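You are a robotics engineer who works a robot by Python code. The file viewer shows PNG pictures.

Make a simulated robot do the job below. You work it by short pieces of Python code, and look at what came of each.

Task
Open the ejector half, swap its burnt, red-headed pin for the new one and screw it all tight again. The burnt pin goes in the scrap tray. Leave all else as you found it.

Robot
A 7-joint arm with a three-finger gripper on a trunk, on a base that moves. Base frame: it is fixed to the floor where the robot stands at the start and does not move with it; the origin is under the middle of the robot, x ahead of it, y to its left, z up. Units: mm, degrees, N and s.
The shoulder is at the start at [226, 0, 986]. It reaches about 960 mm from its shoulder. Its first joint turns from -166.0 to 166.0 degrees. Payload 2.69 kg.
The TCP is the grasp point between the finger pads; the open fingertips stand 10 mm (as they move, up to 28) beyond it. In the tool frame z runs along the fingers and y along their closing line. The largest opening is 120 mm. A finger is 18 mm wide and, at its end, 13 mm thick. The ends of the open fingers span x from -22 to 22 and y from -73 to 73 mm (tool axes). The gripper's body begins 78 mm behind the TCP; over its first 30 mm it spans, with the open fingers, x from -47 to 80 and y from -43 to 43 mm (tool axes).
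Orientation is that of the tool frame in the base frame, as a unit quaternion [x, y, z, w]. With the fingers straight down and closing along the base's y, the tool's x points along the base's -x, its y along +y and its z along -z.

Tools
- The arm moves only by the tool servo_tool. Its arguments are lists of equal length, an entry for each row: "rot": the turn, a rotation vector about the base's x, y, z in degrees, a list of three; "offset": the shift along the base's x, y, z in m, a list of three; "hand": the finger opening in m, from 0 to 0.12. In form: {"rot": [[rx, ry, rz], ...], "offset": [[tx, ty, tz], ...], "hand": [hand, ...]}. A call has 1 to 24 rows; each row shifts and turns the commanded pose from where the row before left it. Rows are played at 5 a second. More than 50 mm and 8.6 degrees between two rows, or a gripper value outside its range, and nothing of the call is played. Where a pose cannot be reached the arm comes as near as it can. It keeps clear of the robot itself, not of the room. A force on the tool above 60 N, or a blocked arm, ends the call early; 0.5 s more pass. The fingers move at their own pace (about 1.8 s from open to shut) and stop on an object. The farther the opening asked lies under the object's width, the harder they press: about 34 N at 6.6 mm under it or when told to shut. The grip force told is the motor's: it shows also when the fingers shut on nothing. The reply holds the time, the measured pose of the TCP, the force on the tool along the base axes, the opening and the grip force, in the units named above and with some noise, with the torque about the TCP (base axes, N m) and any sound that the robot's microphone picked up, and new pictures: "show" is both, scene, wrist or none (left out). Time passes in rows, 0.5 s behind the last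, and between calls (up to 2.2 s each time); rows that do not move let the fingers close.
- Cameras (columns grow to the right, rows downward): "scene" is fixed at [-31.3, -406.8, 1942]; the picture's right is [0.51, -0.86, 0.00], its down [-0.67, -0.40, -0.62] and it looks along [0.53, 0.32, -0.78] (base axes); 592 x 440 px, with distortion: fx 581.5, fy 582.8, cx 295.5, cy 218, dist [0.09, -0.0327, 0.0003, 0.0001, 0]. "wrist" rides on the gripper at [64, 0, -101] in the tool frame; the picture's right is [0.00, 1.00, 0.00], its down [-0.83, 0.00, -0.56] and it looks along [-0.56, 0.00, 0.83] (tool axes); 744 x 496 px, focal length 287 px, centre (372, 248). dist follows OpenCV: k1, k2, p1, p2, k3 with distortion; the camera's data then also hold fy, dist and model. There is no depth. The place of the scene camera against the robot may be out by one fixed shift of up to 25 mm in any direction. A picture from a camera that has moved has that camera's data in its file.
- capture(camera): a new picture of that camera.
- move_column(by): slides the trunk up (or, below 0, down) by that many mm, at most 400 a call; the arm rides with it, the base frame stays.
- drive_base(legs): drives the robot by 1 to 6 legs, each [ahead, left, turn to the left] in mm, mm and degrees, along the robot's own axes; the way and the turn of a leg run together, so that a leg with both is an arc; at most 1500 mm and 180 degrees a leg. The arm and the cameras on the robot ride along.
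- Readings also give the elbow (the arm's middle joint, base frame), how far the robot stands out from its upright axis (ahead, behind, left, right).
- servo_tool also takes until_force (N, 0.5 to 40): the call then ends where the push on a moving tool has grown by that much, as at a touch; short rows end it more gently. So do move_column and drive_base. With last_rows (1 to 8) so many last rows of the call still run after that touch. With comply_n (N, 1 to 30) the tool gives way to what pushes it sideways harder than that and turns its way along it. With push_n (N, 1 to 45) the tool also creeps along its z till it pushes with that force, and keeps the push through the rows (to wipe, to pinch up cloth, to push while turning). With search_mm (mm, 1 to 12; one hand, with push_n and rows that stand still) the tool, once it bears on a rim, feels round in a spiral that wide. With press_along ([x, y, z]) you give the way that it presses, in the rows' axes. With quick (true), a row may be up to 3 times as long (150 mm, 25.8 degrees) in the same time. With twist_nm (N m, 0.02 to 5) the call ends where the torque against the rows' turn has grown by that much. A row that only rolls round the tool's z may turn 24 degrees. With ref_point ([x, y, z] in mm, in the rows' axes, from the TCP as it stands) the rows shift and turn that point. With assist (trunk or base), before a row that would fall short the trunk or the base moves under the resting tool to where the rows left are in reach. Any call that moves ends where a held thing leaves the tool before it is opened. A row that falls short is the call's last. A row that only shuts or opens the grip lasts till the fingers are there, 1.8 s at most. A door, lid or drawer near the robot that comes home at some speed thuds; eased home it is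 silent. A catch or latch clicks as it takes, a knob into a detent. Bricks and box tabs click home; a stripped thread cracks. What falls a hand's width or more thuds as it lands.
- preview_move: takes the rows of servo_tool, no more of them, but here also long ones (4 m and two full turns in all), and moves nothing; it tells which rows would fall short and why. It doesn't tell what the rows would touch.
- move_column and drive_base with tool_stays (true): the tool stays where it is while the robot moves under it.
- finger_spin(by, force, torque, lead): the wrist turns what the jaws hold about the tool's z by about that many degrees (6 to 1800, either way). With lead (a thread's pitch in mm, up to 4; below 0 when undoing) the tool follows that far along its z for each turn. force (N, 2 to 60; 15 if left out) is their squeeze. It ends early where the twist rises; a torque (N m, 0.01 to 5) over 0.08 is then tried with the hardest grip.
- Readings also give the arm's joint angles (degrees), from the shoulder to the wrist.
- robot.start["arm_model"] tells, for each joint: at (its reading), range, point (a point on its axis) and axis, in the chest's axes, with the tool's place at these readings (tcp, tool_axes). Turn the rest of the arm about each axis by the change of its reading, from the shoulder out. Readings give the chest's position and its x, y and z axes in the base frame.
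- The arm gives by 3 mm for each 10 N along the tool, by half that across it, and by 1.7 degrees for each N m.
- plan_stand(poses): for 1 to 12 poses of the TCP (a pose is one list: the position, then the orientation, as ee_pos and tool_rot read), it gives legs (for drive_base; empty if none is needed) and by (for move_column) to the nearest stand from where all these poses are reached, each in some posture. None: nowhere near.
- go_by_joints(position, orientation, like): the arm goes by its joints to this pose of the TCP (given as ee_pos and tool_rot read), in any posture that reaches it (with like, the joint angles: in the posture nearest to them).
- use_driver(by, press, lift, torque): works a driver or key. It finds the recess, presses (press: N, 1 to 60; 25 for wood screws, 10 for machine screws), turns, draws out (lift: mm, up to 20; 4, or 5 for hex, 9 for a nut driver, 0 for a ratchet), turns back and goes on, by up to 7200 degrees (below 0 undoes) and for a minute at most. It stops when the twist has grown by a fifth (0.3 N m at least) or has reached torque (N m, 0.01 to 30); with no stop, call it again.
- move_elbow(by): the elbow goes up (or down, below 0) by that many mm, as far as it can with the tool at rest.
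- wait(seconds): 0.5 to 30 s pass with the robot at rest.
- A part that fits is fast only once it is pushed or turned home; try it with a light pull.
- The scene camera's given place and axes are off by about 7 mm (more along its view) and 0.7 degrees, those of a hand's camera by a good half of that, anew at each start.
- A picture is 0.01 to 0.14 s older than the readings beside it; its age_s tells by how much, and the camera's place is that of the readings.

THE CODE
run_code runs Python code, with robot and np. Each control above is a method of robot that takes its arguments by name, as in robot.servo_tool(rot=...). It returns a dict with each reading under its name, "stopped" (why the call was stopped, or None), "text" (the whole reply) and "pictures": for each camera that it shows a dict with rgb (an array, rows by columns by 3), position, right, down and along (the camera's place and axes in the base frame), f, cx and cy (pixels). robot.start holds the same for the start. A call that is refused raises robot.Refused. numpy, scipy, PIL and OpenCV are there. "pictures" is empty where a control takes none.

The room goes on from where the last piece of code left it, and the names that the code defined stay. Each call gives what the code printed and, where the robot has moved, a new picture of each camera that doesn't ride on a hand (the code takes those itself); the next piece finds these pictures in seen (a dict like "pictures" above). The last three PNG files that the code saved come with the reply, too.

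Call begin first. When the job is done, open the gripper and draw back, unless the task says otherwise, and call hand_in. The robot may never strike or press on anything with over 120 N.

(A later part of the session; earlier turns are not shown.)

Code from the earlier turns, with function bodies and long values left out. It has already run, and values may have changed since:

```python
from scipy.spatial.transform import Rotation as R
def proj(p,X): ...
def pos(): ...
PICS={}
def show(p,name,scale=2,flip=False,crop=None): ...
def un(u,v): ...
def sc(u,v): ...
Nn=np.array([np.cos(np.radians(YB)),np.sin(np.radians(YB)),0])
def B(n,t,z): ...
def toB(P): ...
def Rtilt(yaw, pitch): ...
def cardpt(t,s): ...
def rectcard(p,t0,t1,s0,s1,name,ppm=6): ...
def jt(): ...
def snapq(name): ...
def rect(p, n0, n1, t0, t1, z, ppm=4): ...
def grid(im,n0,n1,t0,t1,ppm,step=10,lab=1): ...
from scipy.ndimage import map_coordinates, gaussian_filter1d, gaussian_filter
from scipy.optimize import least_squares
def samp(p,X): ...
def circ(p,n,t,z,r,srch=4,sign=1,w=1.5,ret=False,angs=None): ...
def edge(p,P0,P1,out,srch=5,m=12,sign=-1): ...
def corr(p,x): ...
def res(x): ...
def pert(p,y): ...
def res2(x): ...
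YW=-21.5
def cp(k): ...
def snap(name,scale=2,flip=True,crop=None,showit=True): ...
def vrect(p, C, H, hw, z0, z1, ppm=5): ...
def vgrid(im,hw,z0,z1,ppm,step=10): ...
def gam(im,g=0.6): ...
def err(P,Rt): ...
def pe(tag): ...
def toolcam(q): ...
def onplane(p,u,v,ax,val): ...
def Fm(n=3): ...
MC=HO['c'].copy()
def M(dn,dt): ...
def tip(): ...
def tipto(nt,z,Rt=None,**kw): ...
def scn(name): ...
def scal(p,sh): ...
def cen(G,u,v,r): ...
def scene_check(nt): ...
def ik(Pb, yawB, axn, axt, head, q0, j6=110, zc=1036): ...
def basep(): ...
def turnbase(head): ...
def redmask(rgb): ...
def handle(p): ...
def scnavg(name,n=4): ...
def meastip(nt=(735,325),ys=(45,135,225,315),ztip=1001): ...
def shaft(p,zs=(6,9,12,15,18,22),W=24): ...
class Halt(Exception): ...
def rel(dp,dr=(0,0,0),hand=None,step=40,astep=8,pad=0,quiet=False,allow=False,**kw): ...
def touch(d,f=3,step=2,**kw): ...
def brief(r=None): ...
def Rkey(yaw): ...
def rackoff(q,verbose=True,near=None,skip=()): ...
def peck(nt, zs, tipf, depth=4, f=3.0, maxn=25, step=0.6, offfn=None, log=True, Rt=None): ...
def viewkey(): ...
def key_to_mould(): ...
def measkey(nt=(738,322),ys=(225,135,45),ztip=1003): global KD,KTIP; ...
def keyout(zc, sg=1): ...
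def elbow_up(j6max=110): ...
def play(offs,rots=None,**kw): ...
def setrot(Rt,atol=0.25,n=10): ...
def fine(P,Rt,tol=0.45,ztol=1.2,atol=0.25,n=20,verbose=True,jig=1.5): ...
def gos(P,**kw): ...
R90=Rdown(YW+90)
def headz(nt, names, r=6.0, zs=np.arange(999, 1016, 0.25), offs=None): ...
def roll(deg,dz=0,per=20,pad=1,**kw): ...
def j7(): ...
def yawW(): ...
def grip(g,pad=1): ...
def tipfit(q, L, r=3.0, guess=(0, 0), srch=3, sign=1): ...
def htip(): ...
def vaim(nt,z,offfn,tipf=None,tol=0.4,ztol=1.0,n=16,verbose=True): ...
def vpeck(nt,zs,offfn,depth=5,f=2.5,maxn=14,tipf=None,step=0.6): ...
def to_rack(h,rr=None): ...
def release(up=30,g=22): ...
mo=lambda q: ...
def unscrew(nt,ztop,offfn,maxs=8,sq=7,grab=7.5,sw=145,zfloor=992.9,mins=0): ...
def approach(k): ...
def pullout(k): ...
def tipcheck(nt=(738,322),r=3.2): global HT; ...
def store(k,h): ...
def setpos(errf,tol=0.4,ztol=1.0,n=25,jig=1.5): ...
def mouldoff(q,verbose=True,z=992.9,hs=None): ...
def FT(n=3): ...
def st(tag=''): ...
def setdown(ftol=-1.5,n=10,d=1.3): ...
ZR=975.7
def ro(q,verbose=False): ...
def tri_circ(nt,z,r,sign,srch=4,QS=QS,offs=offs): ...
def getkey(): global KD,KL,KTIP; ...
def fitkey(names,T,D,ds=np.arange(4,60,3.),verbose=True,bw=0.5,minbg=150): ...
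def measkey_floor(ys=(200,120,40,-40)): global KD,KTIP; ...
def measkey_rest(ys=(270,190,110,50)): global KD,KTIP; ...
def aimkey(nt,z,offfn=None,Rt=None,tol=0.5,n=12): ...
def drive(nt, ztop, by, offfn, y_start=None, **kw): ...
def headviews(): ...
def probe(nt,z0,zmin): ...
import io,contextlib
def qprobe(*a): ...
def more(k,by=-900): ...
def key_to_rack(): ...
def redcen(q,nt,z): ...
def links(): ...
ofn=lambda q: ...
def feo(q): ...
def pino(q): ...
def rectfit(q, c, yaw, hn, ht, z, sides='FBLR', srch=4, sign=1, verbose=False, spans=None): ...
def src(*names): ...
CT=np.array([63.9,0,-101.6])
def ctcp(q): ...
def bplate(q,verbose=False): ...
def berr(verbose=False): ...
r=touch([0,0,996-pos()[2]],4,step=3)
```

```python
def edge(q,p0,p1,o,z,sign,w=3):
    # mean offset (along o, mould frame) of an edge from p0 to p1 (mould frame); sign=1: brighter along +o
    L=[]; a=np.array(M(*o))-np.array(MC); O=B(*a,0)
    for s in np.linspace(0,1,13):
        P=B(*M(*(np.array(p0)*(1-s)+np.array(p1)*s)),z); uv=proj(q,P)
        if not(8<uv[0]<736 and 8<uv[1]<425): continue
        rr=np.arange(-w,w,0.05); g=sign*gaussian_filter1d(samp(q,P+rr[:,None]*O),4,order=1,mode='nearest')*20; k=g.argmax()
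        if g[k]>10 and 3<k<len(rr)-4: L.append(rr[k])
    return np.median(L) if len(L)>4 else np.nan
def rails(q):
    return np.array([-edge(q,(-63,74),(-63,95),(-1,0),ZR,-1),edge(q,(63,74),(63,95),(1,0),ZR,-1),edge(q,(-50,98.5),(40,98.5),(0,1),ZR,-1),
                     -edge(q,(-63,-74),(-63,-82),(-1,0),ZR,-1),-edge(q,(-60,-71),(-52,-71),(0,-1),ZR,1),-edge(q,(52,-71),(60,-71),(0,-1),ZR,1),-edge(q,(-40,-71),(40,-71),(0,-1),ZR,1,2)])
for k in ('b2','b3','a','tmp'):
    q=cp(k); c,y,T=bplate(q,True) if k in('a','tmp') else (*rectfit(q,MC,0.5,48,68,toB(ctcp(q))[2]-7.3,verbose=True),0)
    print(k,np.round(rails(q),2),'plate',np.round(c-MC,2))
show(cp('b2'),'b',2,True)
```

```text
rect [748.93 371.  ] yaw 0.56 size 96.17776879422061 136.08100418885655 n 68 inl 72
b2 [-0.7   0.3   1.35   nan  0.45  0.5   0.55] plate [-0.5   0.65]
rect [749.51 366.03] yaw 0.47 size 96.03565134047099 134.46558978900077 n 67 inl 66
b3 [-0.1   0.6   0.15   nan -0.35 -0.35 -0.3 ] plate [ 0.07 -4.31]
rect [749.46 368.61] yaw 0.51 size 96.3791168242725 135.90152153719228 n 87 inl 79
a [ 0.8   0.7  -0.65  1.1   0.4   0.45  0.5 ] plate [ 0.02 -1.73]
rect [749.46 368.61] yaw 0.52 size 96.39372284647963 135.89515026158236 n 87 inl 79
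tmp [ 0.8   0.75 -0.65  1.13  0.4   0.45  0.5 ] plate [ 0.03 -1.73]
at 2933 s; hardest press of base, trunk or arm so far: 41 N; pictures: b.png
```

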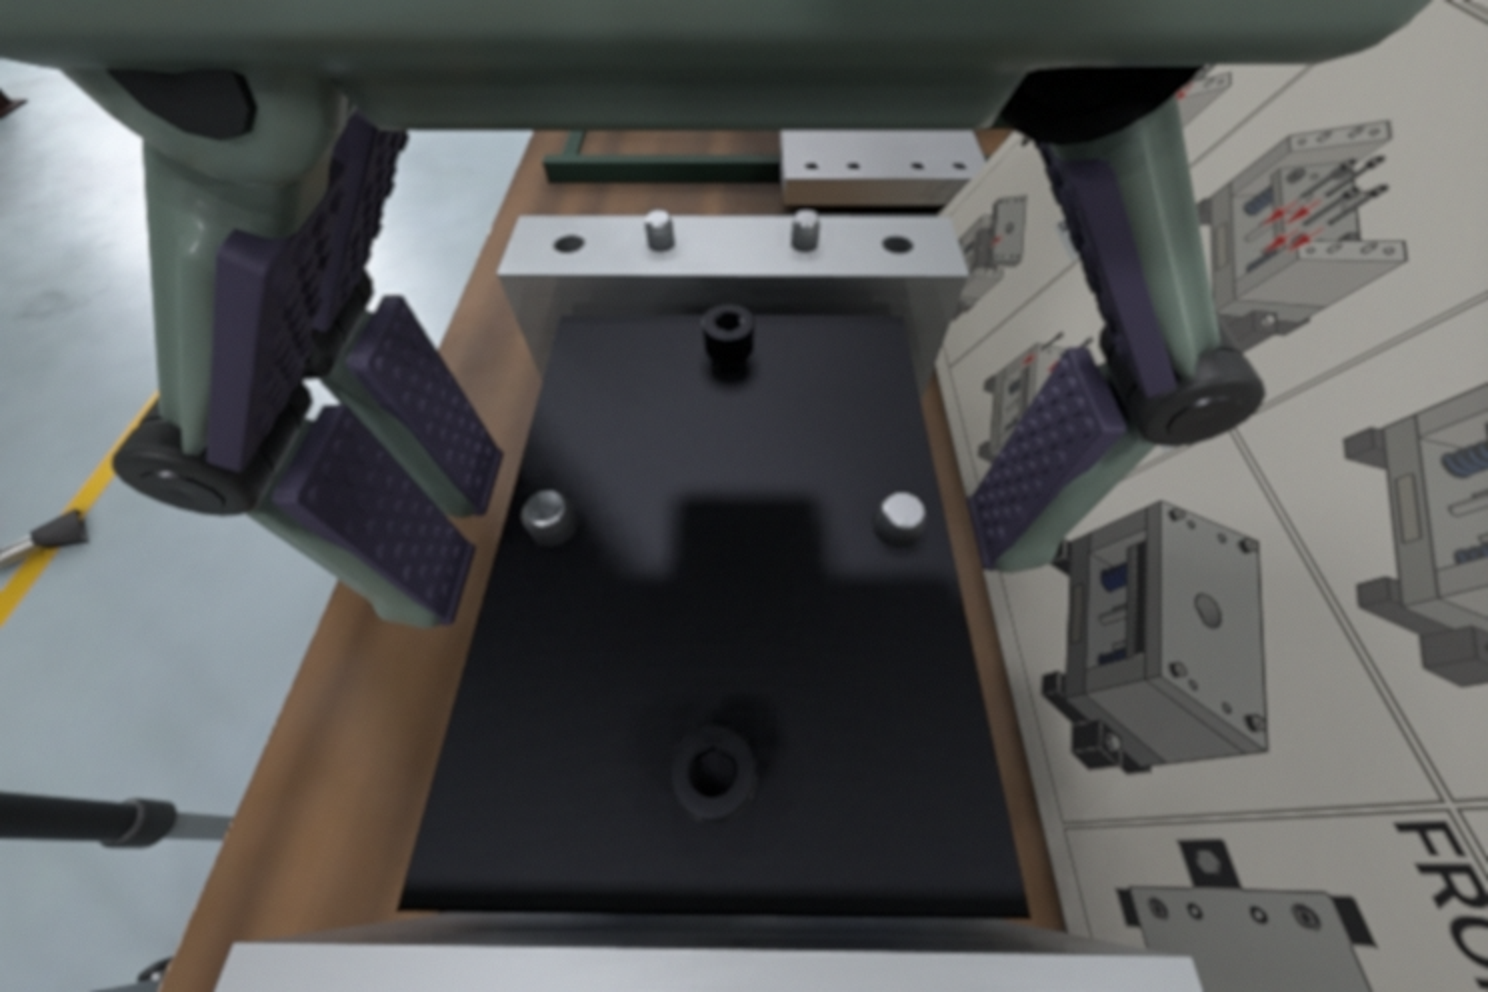

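```python
def berr(verbose=False):
    q=snap('tmp',showit=False); c,y,T=bplate(q,verbose); e=rails(q)
    near=np.nanmean(e[4:6]); o=np.array([np.nanmean(e[:2]),near+(e[2]-near)*0.075])
    if verbose: print(np.round(e,2))
    return np.array(MC)+o+(-0.3,0.1)-c, y, T
def baim(z,d=(0,0),tol=0.35,n=12):
    def ef():
        e,y,T=berr(); return B(*(e+d),z-pos()[2])
    ok,i,e=setpos(ef,tol,1.0,n); print('aim',ok,i,toB(e)); return ok
baim(995); setrot(R90,0.2); baim(993); print(berr(True))
r=play([[0,0,-2]]*5,until_force=3); brief(r); print(berr(True)); st(); q=snap('a')
```

```text
aim True 9 [ 0.08  0.45 -0.5 ]
aim True 10 [ 0.37  0.39 -0.2 ]
rect [749.19 370.  ] yaw 0.41 size 97.26727780386202 139.21648557755975 n 88 inl 80
[ 0.4   0.45 -0.75   nan  0.    0.    0.05]
(array([0.37, 0.39]), np.float64(0.4117345665621287), array([749.09, 373.62, 992.02]))
t 2948.0 B [750.03 374.22 991.6 ] yawW 90.1 z [-0.1 -0.2] F [  1.26   0.62 -11.6 ] T [ 0.03  0.06 -0.02] gap 96.0 gf 33.2 | stop: stopped in row 3: the force on the tool changed by as much as was aske
rect [751.14 372.57] yaw 0.37 size 97.023244709471 135.55486108181208 n 80 inl 67
[ 1.4   1.8  -0.05   nan  0.1   0.1   0.15]
(array([-0.4 , -2.04]), np.float64(0.37315084385947617), array([751.11, 374.81, 991.89]))
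 B [747.73 374.04 992.3 ] tilt(z->n,t) [-0.13 -0.19] yaw 90.1 F [  0.69  -0.01 -11.11] T [0.02 0.07 0.01] gap 96.0
at 2949 s; hardest press of base, trunk or arm so far: 41 N; pictures: scene, a.png
```

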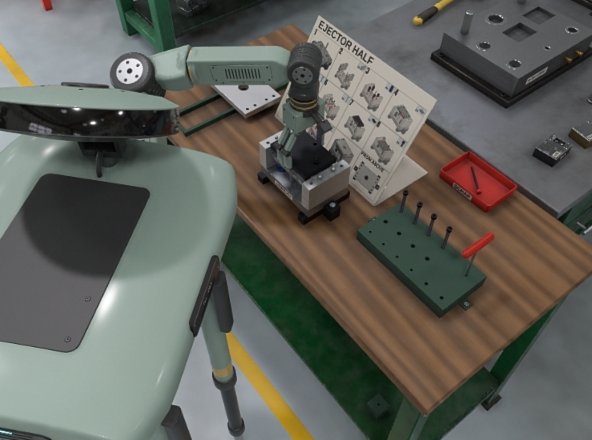

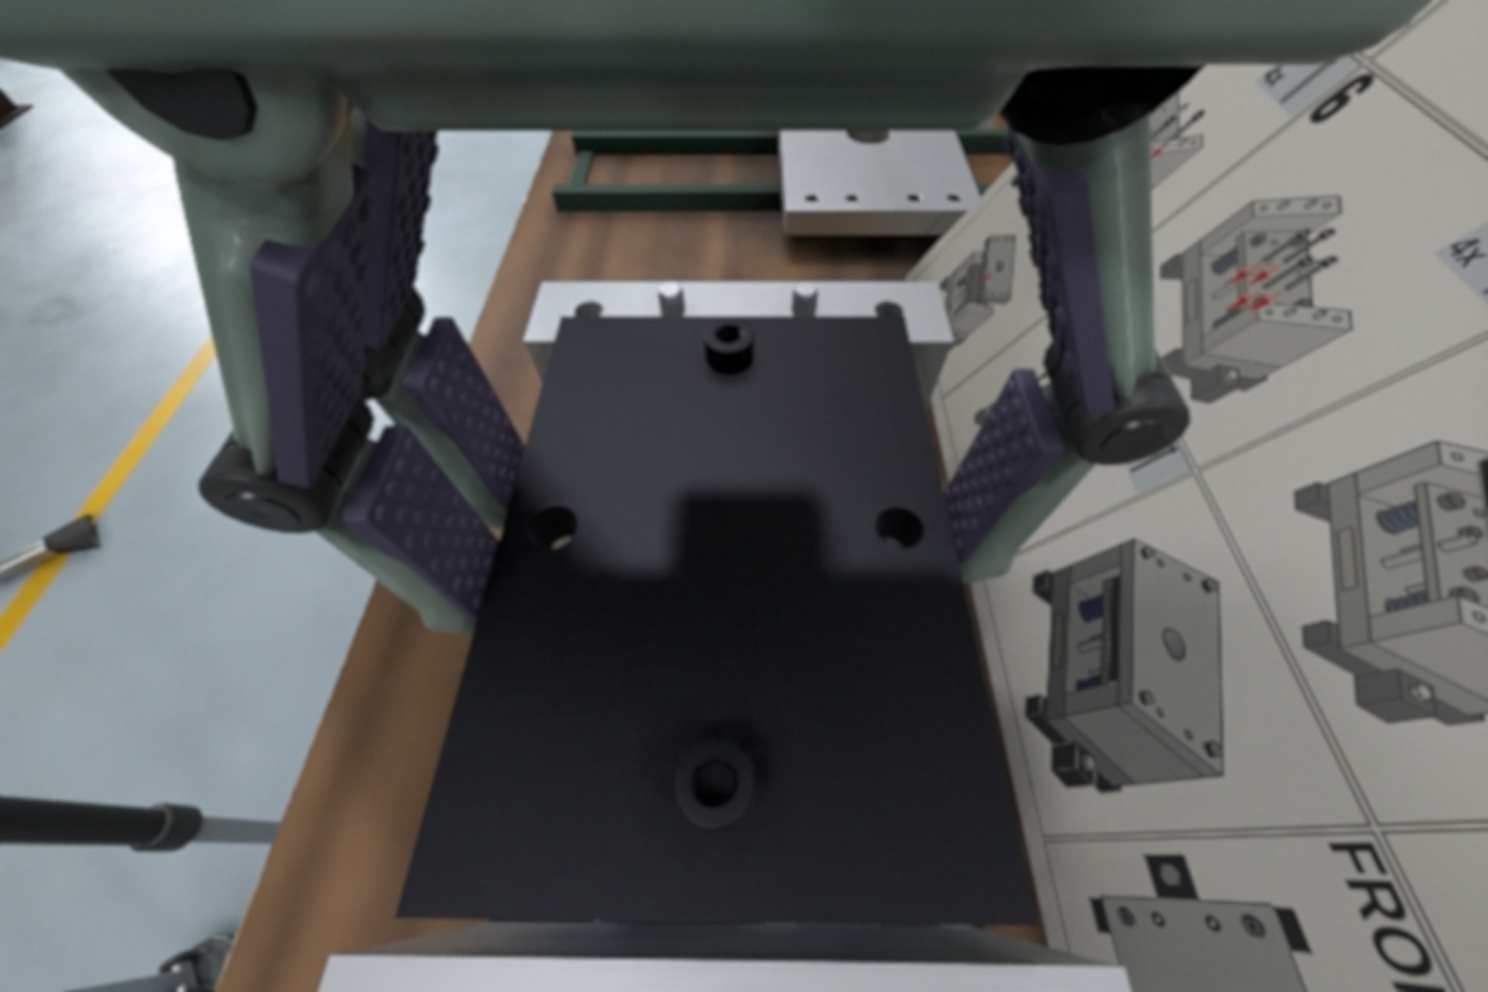

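```python
q=cp('a')
rel([0,0,3.5],pad=2,quiet=True)
def camM(q): return np.c_[q['right'],q['down'],q['along']]
def edgepts(q,segs,C,Rm,w=2.5):
    out=[]
    for p0,p1,o,sg,N in segs:
        for s in np.linspace(0,1,N):
            pl=np.array(p0)*(1-s)+np.array(p1)*s; P=C+Rm@pl; O=Rm@np.array(o,float); uv=proj(q,P)
            if not(8<uv[0]<736 and 8<uv[1]<425): continue
            rr=np.arange(-w,w,0.05); g=sg*gaussian_filter1d(samp(q,P+rr[:,None]*O),4,order=1,mode='nearest')*20; k=g.argmax()
            if g[k]>10 and 3<k<len(rr)-4:
                d=P+rr[k]*O-q['position']; out.append((d/np.linalg.norm(d),pl,np.array(o,float)))
    return out
def posefit(q,segs,C,Rm,wt=(0.0,0.0,0.0),w=2.5):
    for it in range(2):
        pts=edgepts(q,segs,C,Rm,w if it==0 else 1.5); D=np.array([p[0] for p in pts]);PL=np.array([p[1] for p in pts]);O=np.array([p[2] for p in pts])
        def res(x):
            R2=R.from_rotvec(np.radians(x[3:])).as_matrix()@Rm; C2=C+x[:3]; cam=R2.T@(q['position']-C2); d=D@R2
            X=cam+d*((PL[:,2]-cam[2])/d[:,2])[:,None]
            return np.r_[((X-PL)*O).sum(1),x[3:]*np.array(wt)]
        f=least_squares(res,np.zeros(6),loss='cauchy',f_scale=0.15); C=C+f.x[:3]; Rm=R.from_rotvec(np.radians(f.x[3:])).as_matrix()@Rm
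    return C,Rm,len(pts),np.median(abs(f.fun))
RM=R.from_euler('z',YW,degrees=True).as_matrix()
BSEG=[((-48,-66,0),(-48,-25,0),(-1,0,0),1,14),((-48,35,0),(-48,66,0),(-1,0,0),1,10),((48,-66,0),(48,-20,0),(1,0,0),1,14),((48,30,0),(48,66,0),(1,0,0),1,10),
      ((-46,68,0),(-12,68,0),(0,1,0),1,10),((12,68,0),(46,68,0),(0,1,0),1,10),((-47,-68,0),(-37,-68,0),(0,-1,0),1,8),((42,-68,0),(47,-68,0),(0,-1,0),1,8)]
RSEG=[((-63,74,0),(-63,96,0),(-1,0,0),-1,10),((63,74,0),(63,96,0),(1,0,0),-1,10),((-58,98.5,0),(-28,98.5,0),(0,1,0),-1,8),((-12,98.5,0),(12,98.5,0),(0,1,0),-1,6),((28,98.5,0),(50,98.5,0),(0,1,0),-1,8),
      ((-61,-71,0),(-52,-71,0),(0,1,0),-1,10),((52,-71,0),(61,-71,0),(0,1,0),-1,10),((-61,71,0),(-54,71,0),(0,-1,0),-1,5),((54,71,0),(61,71,0),(0,-1,0),-1,5),((-63,-72,0),(-63,-76,0),(-1,0,0),-1,5),((63,-72,0),(63,-76,0),(1,0,0),-1,5)]
def relpose(q,zp=None):
    T=ctcp(q); Cp,Rp,n1,m1=posefit(q,BSEG,T+B(-0.7,-1.7,-6.8),RM,wt=(0.3,0.3,0))
    Cr,Rr,n2,m2=posefit(q,RSEG,B(*MC,ZR),RM,wt=(3,3,0))
    print('plate rel rails',np.round(Rr.T@(Cp-Cr),2),'rot',np.round(R.from_matrix(Rr.T@Rp).as_rotvec(degrees=True),2),n1,round(m1,2),n2,round(m2,2),'rail',np.round(toB(Cr),2))
    return Cp,Rp,Cr,Rr
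for k in ('b2','a'): Cp,Rp,Cr,Rr=relpose(cp(k))
q=snap('a2_',showit=False); relpose(q);
```

```text
plate rel rails [ -0.19   0.13 -11.46] rot [0.06 0.08 0.06] 53 0.03 73 0.04 rail [749.09 370.84 976.07]
plate rel rails [-0.55  2.7  10.42] rot [-1.12  0.16  0.25] 74 0.09 75 0.06 rail [750.66 369.94 976.56]
plate rel rails [-0.21  2.94 12.55] rot [-0.68 -0.04  0.09] 77 0.04 75 0.07 rail [749.78 369.92 975.08]
at 2950 s; hardest press of base, trunk or arm so far: 41 N; pictures: scene
```

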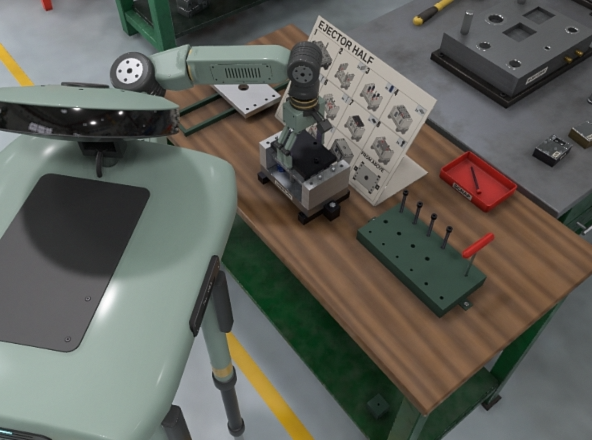

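```python
def qrel():
    q=snap('tmp',showit=False)
    with contextlib.redirect_stdout(io.StringIO()): Cp,Rp,Cr,Rr=relpose(q)
    return q,Cp,Rp,Cr,Rr
q=cp('a2_'); Cp,Rp,Cr,Rr=relpose(q); PC=np.linalg.solve(camM(q),Cp-q['position'])
RB=R.from_rotvec(np.radians(0.6)*Nn)*R90
def berr2():
    q=snap('tmp',showit=False); Cr,Rr,n2,m2=posefit(q,RSEG,B(*MC,ZR),RM,wt=(3,3,0),w=3); Cp=q['position']+camM(q)@PC
    return RM.T@(Cp-Cr)
def baim(zrel,d=(0,0),tol=0.35,n=12):
    def ef(): return RM@(np.array([-0.19+d[0],0.13+d[1],zrel])-berr2())
    ok,i,e=setpos(ef,tol,1.0,n); print('aim',ok,i,toB(e)); return ok
rel(B(0,-2.7,1.5),pad=1,quiet=True); setrot(RB,0.2)
baim(13); relpose(snap('tmp',showit=False))
r=play([[0,0,-2]]*5,until_force=3); brief(r); print(berr2()); st(); q=snap('a')
```

```text
plate rel rails [-0.21  2.94 12.55] rot [-0.68 -0.04  0.09] 77 0.04 75 0.07 rail [749.78 369.92 975.08]
aim True 5 [-0.23  0.11 -0.83]
plate rel rails [-0.09 -0.1  13.57] rot [ 0.57 -0.11 -0.16] 71 0.04 78 0.09 rail [749.91 369.89 976.18]
t 2956.7 B [749.37 371.58 985.2 ] yawW 89.9 z [0.  0.7] F [ -0.07  -0.89 -12.7 ] T [0.02 0.03 0.02] gap 96.0 gf 33.2 | stop: 
[-0.14  0.27  3.15]
 B [749.37 371.58 985.2 ] tilt(z->n,t) [0.03 0.67] yaw 89.9 F [  0.36  -0.81 -13.05] T [-0.01 -0.02  0.03] gap 96.0
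at 2958 s; hardest press of base, trunk or arm so far: 41 N; pictures: scene, a.png
```

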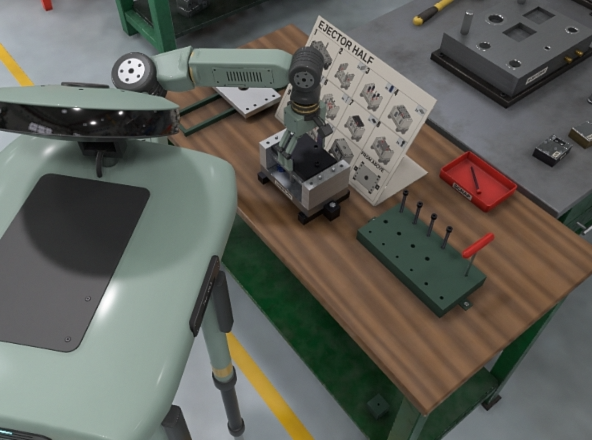

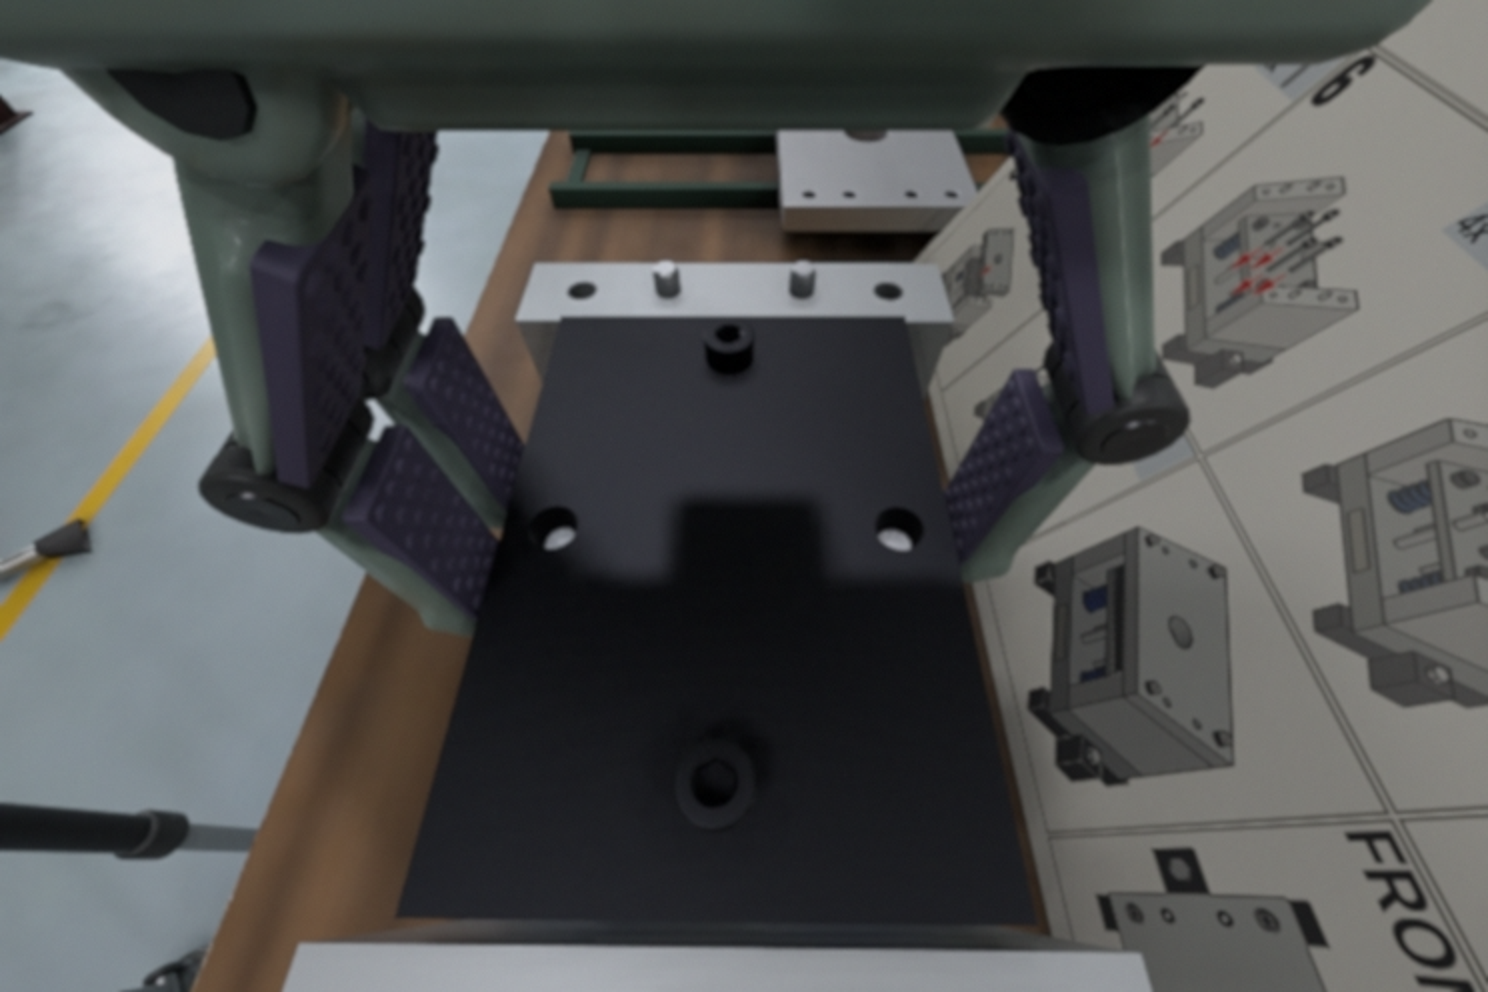

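```python
r=play([[0,0,-2]]*3,[list(-0.15*Nn)]*3,until_force=6); brief(r); relpose(snap('tmp',showit=False))
r=play([[0,0,-1.5]]*8,until_force=8); brief(r); st(); relpose(snap('a'));
```

```text
t 2958.7 B [749.03 372.41 979.  ] yawW 89.9 z [ 0.  -0.2] F [  0.04  -1.71 -12.8 ] T [0.02 0.03 0.03] gap 96.0 gf 33.9 | stop: 
plate rel rails [ 0.2   0.37 -2.47] rot [-0.09  0.16 -0.09] 56 0.05 74 0.06 rail [749.48 371.47 975.48]
t 2961.1 B [750.74 372.45 971.3 ] yawW 89.9 z [-0.1 -0.1] F [ -0.09  -1.65 -11.  ] T [ 0.02  0.04 -0.09] gap 96.0 gf 33.3 | stop: stopped in row 8: the force on the tool changed by as much as was aske
 B [750.74 372.45 971.3 ] tilt(z->n,t) [-0.06 -0.1 ] yaw 89.9 F [ -0.62  -0.81 -11.29] T [0.05 0.09 0.03] gap 96.0
plate rel rails [  0.38   0.48 -11.29] rot [-0.01  0.26 -0.04] 54 0.03 71 0.06 rail [750.09 370.2  975.74]
at 2962 s; hardest press of base, trunk or arm so far: 41 N; pictures: scene, a.png
```

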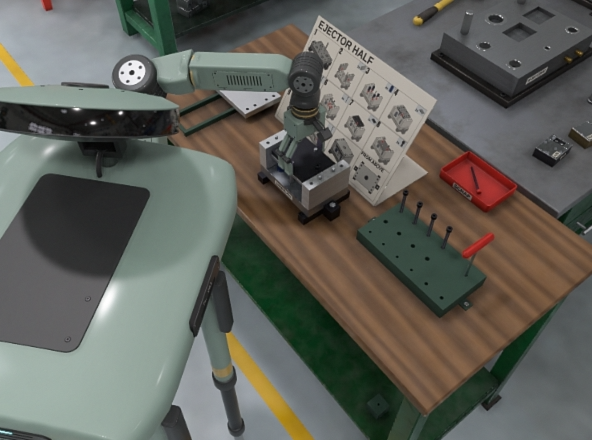

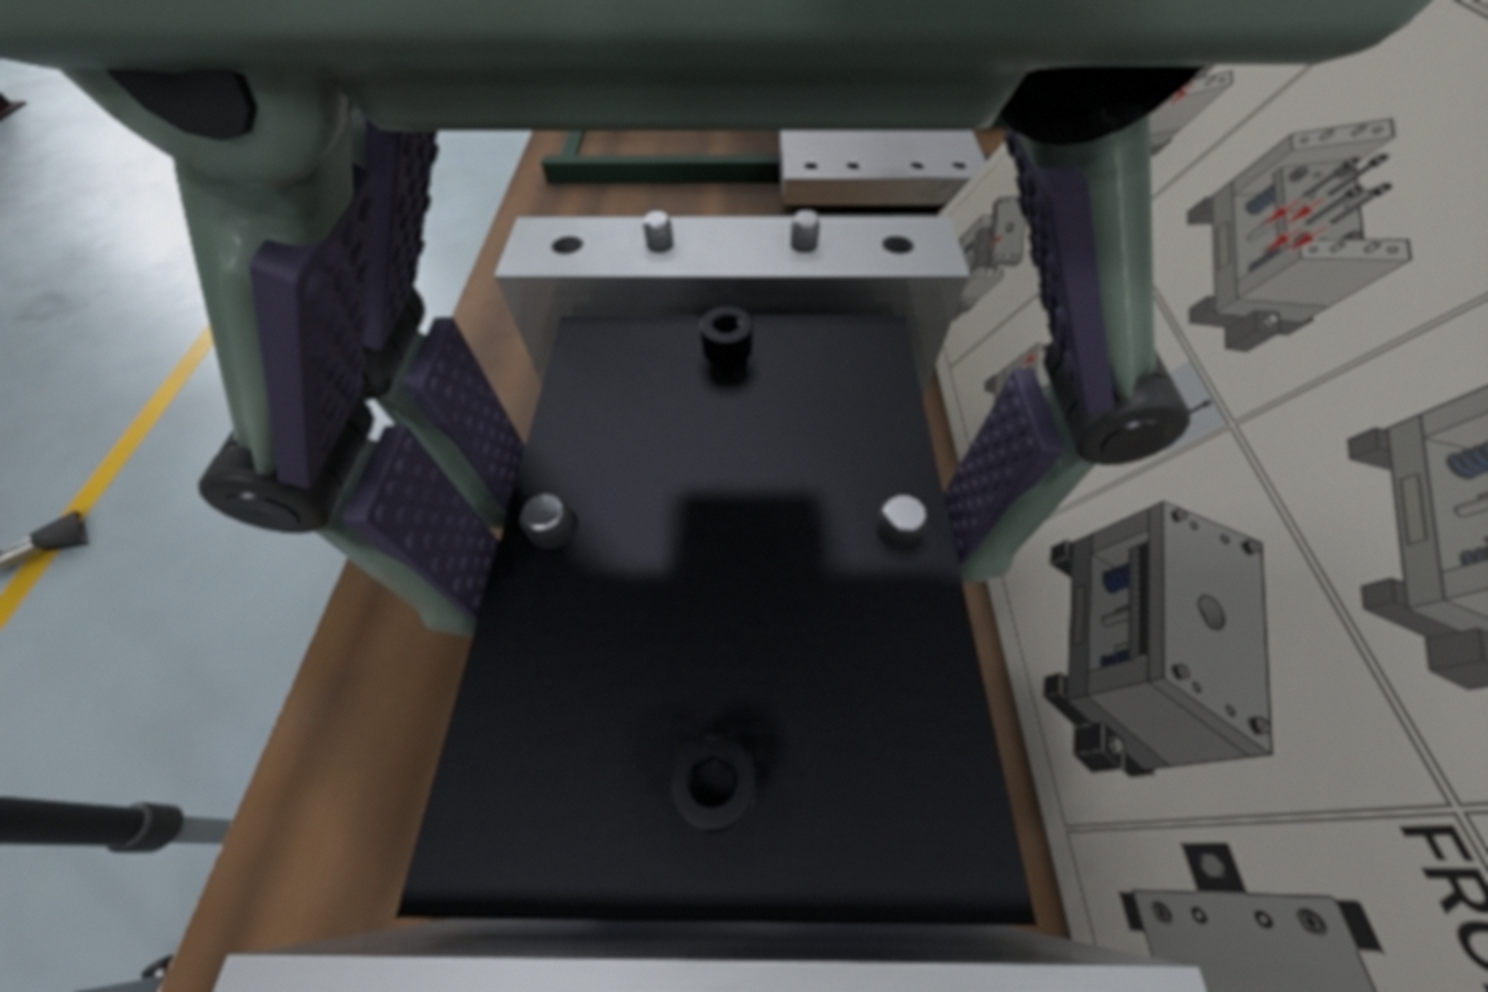

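```python
rel(B(-0.8,-0.7,-1.2),pad=1,quiet=True); setdown(); print(berr2())
grip(102); grip(110); st('open')
q=snap('a'); relpose(q)
rel([0,0,60],step=10,until_force=8,quiet=True); rel([0,0,60],quiet=True,pad=1)
q=snap('b'); 
```

```text
B [748.37 371.93 970.8 ] tilt(z->n,t) [-0.06 -0.1 ] yaw 89.9 F [ 1.29  2.57 -8.75] T [0.   0.17 0.  ] gap 96.0
 B [748.27 371.89 970.8 ] tilt(z->n,t) [-0.06 -0.1 ] yaw 89.9 F [ 1.05  2.45 -5.92] T [ 0.03  0.32 -0.01] gap 96.0
 B [748.18 371.85 971.  ] tilt(z->n,t) [0.16 0.03] yaw 89.9 F [ 1.11  2.94 -0.51] T [-0.07 -0.09 -0.01] gap 96.0
[ -0.19  -0.19 -10.95]
open B [750.61 371.97 970.8 ] tilt(z->n,t) [0.22 0.13] yaw 90.0 F [ 0.02 -0.07 -0.1 ] T [-0.01  0.01 -0.01] gap 109.9
plate rel rails [  0.07  -0.08 -11.41] rot [ 0.04  0.49 -0.06] 53 0.04 72 0.06 rail [749.54 370.9  976.24]
at 2974 s; hardest press of base, trunk or arm so far: 41 N; pictures: scene, a.png, b.png
```

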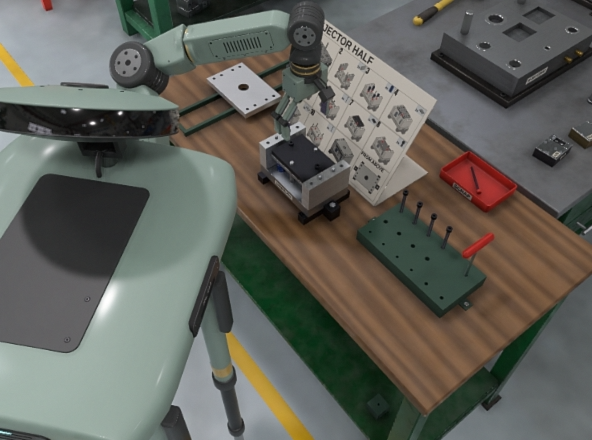

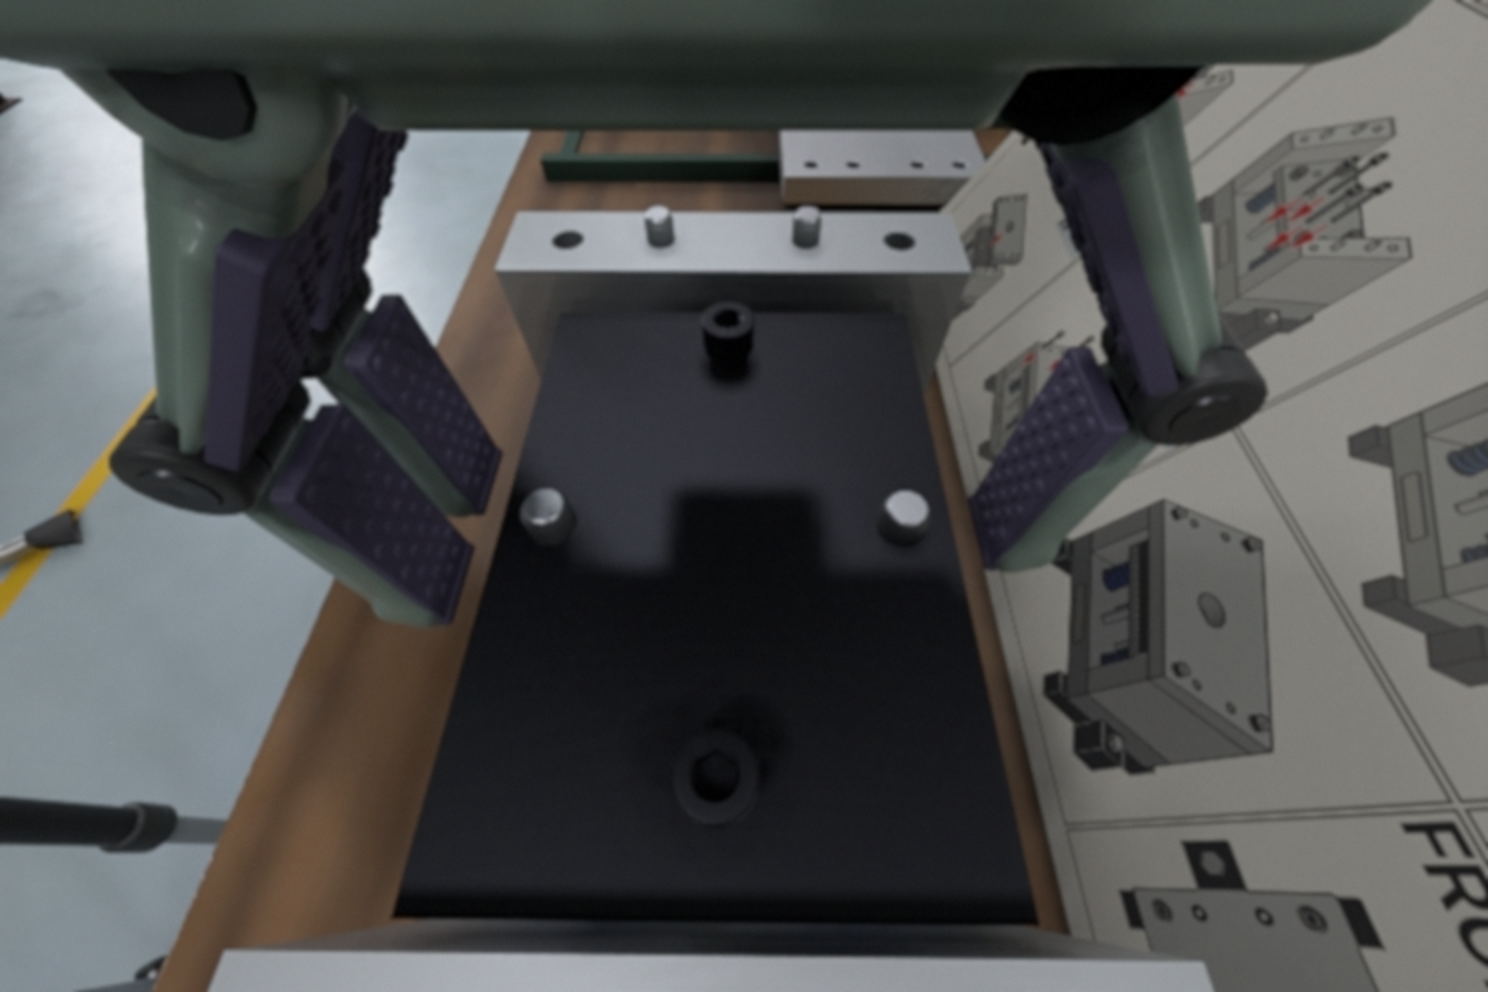

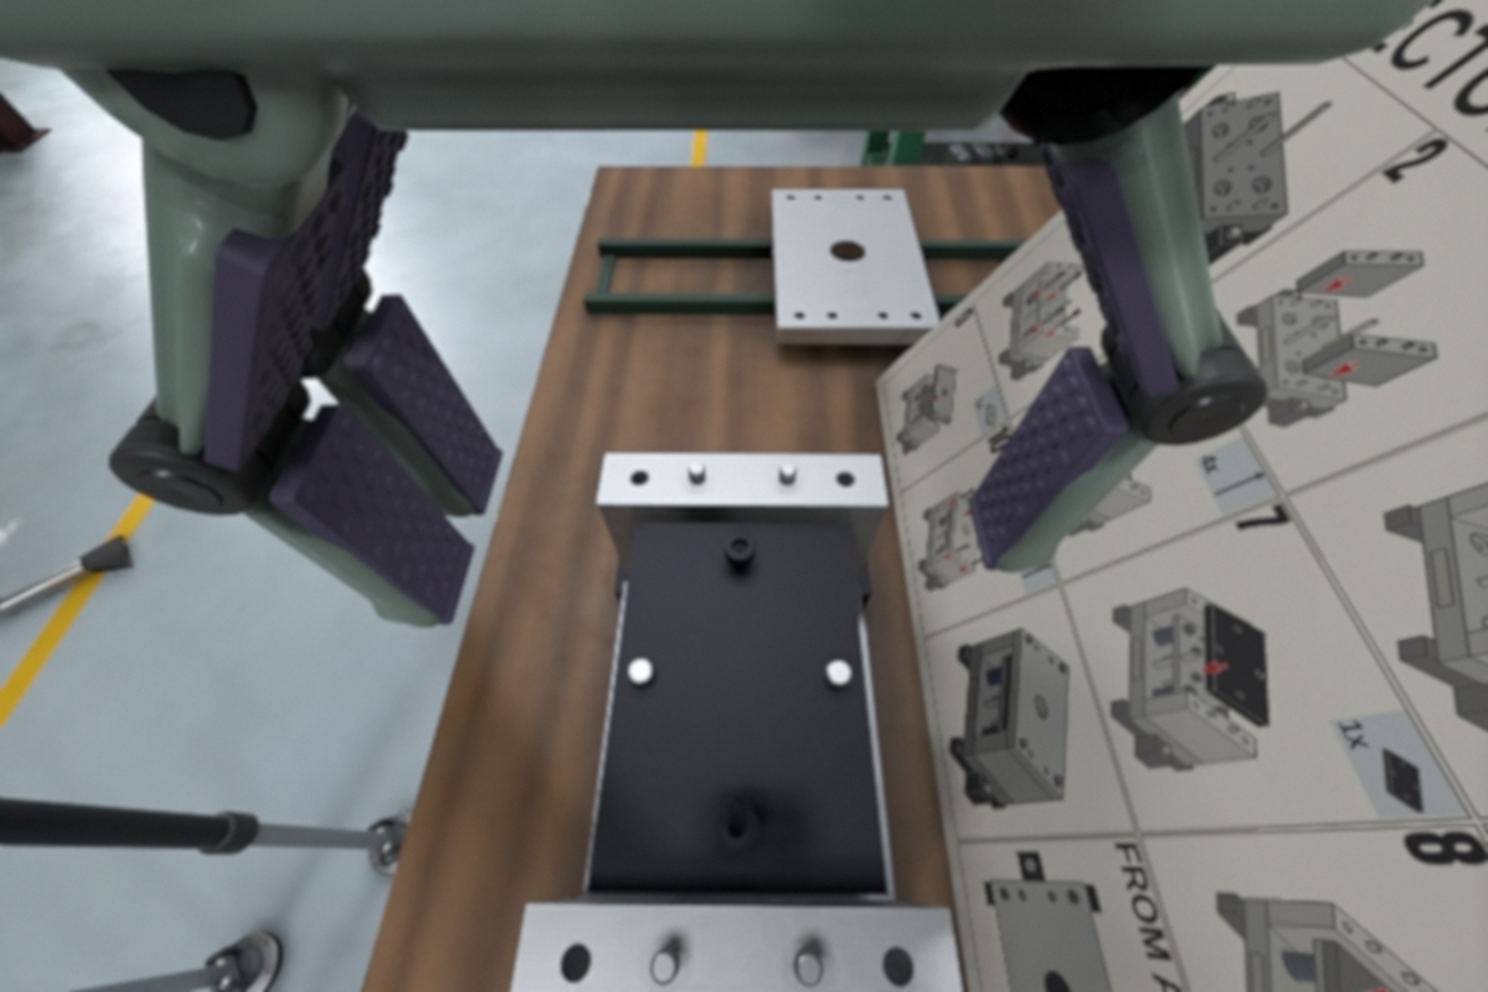

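```python
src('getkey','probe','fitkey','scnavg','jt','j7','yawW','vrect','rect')
for k in ('c3','c7','c9'): show(cp(k),k,2,True)
```

```text
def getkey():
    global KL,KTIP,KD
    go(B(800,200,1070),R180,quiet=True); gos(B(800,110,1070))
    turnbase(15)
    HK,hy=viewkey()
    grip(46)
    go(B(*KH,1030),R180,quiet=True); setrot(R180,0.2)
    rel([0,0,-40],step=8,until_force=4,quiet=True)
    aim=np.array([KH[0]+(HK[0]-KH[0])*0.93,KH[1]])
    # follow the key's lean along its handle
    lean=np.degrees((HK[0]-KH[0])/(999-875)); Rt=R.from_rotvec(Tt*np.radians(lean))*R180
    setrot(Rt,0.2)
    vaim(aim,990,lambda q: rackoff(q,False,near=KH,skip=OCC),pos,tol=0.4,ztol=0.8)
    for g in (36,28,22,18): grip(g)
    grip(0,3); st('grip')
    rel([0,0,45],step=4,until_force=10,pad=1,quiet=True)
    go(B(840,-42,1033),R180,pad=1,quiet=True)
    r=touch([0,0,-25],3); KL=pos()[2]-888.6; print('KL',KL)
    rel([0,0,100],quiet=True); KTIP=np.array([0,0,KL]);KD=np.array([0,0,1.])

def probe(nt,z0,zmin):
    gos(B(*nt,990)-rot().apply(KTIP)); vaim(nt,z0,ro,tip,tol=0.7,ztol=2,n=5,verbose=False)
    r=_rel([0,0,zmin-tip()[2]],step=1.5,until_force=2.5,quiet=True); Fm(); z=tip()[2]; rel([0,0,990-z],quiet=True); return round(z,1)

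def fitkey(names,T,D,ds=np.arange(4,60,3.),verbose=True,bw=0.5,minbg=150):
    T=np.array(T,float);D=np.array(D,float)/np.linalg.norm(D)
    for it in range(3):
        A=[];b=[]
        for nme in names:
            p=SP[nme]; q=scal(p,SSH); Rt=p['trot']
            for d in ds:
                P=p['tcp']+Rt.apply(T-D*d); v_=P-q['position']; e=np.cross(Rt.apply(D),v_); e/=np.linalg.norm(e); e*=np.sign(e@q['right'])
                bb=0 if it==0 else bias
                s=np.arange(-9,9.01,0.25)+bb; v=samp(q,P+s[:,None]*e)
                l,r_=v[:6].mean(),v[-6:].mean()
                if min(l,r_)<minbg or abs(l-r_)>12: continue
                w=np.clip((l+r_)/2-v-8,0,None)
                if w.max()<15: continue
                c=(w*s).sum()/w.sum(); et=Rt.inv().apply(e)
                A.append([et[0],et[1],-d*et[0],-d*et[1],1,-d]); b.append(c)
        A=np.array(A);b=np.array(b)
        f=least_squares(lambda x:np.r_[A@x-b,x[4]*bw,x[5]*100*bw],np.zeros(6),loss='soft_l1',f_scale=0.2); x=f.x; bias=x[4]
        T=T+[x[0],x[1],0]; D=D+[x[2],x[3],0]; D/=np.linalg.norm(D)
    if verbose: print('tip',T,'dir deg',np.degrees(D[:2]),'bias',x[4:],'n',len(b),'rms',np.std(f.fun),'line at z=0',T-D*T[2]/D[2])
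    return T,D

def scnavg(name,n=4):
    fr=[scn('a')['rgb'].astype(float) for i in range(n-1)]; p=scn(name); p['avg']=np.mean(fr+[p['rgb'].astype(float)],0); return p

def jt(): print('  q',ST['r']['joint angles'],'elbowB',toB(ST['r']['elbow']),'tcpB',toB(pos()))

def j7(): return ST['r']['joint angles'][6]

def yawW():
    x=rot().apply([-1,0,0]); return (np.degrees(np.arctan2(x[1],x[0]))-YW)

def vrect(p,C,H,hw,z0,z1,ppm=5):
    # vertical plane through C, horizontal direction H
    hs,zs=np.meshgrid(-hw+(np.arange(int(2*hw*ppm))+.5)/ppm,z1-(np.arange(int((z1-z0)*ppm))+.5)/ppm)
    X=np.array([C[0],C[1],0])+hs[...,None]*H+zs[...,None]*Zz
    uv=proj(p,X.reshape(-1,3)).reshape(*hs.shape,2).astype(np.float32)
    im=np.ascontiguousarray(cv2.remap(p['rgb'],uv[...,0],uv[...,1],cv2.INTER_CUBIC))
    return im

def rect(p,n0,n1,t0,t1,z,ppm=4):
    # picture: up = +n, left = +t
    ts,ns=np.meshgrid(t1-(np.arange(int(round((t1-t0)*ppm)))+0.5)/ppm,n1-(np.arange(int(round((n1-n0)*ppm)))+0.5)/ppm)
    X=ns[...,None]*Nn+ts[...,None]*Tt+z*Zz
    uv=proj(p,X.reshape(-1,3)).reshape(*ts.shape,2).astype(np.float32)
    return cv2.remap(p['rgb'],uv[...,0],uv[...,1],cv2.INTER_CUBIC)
at 2974 s; hardest press of base, trunk or arm so far: 41 N; pictures: c3.png, c7.png, c9.png
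```

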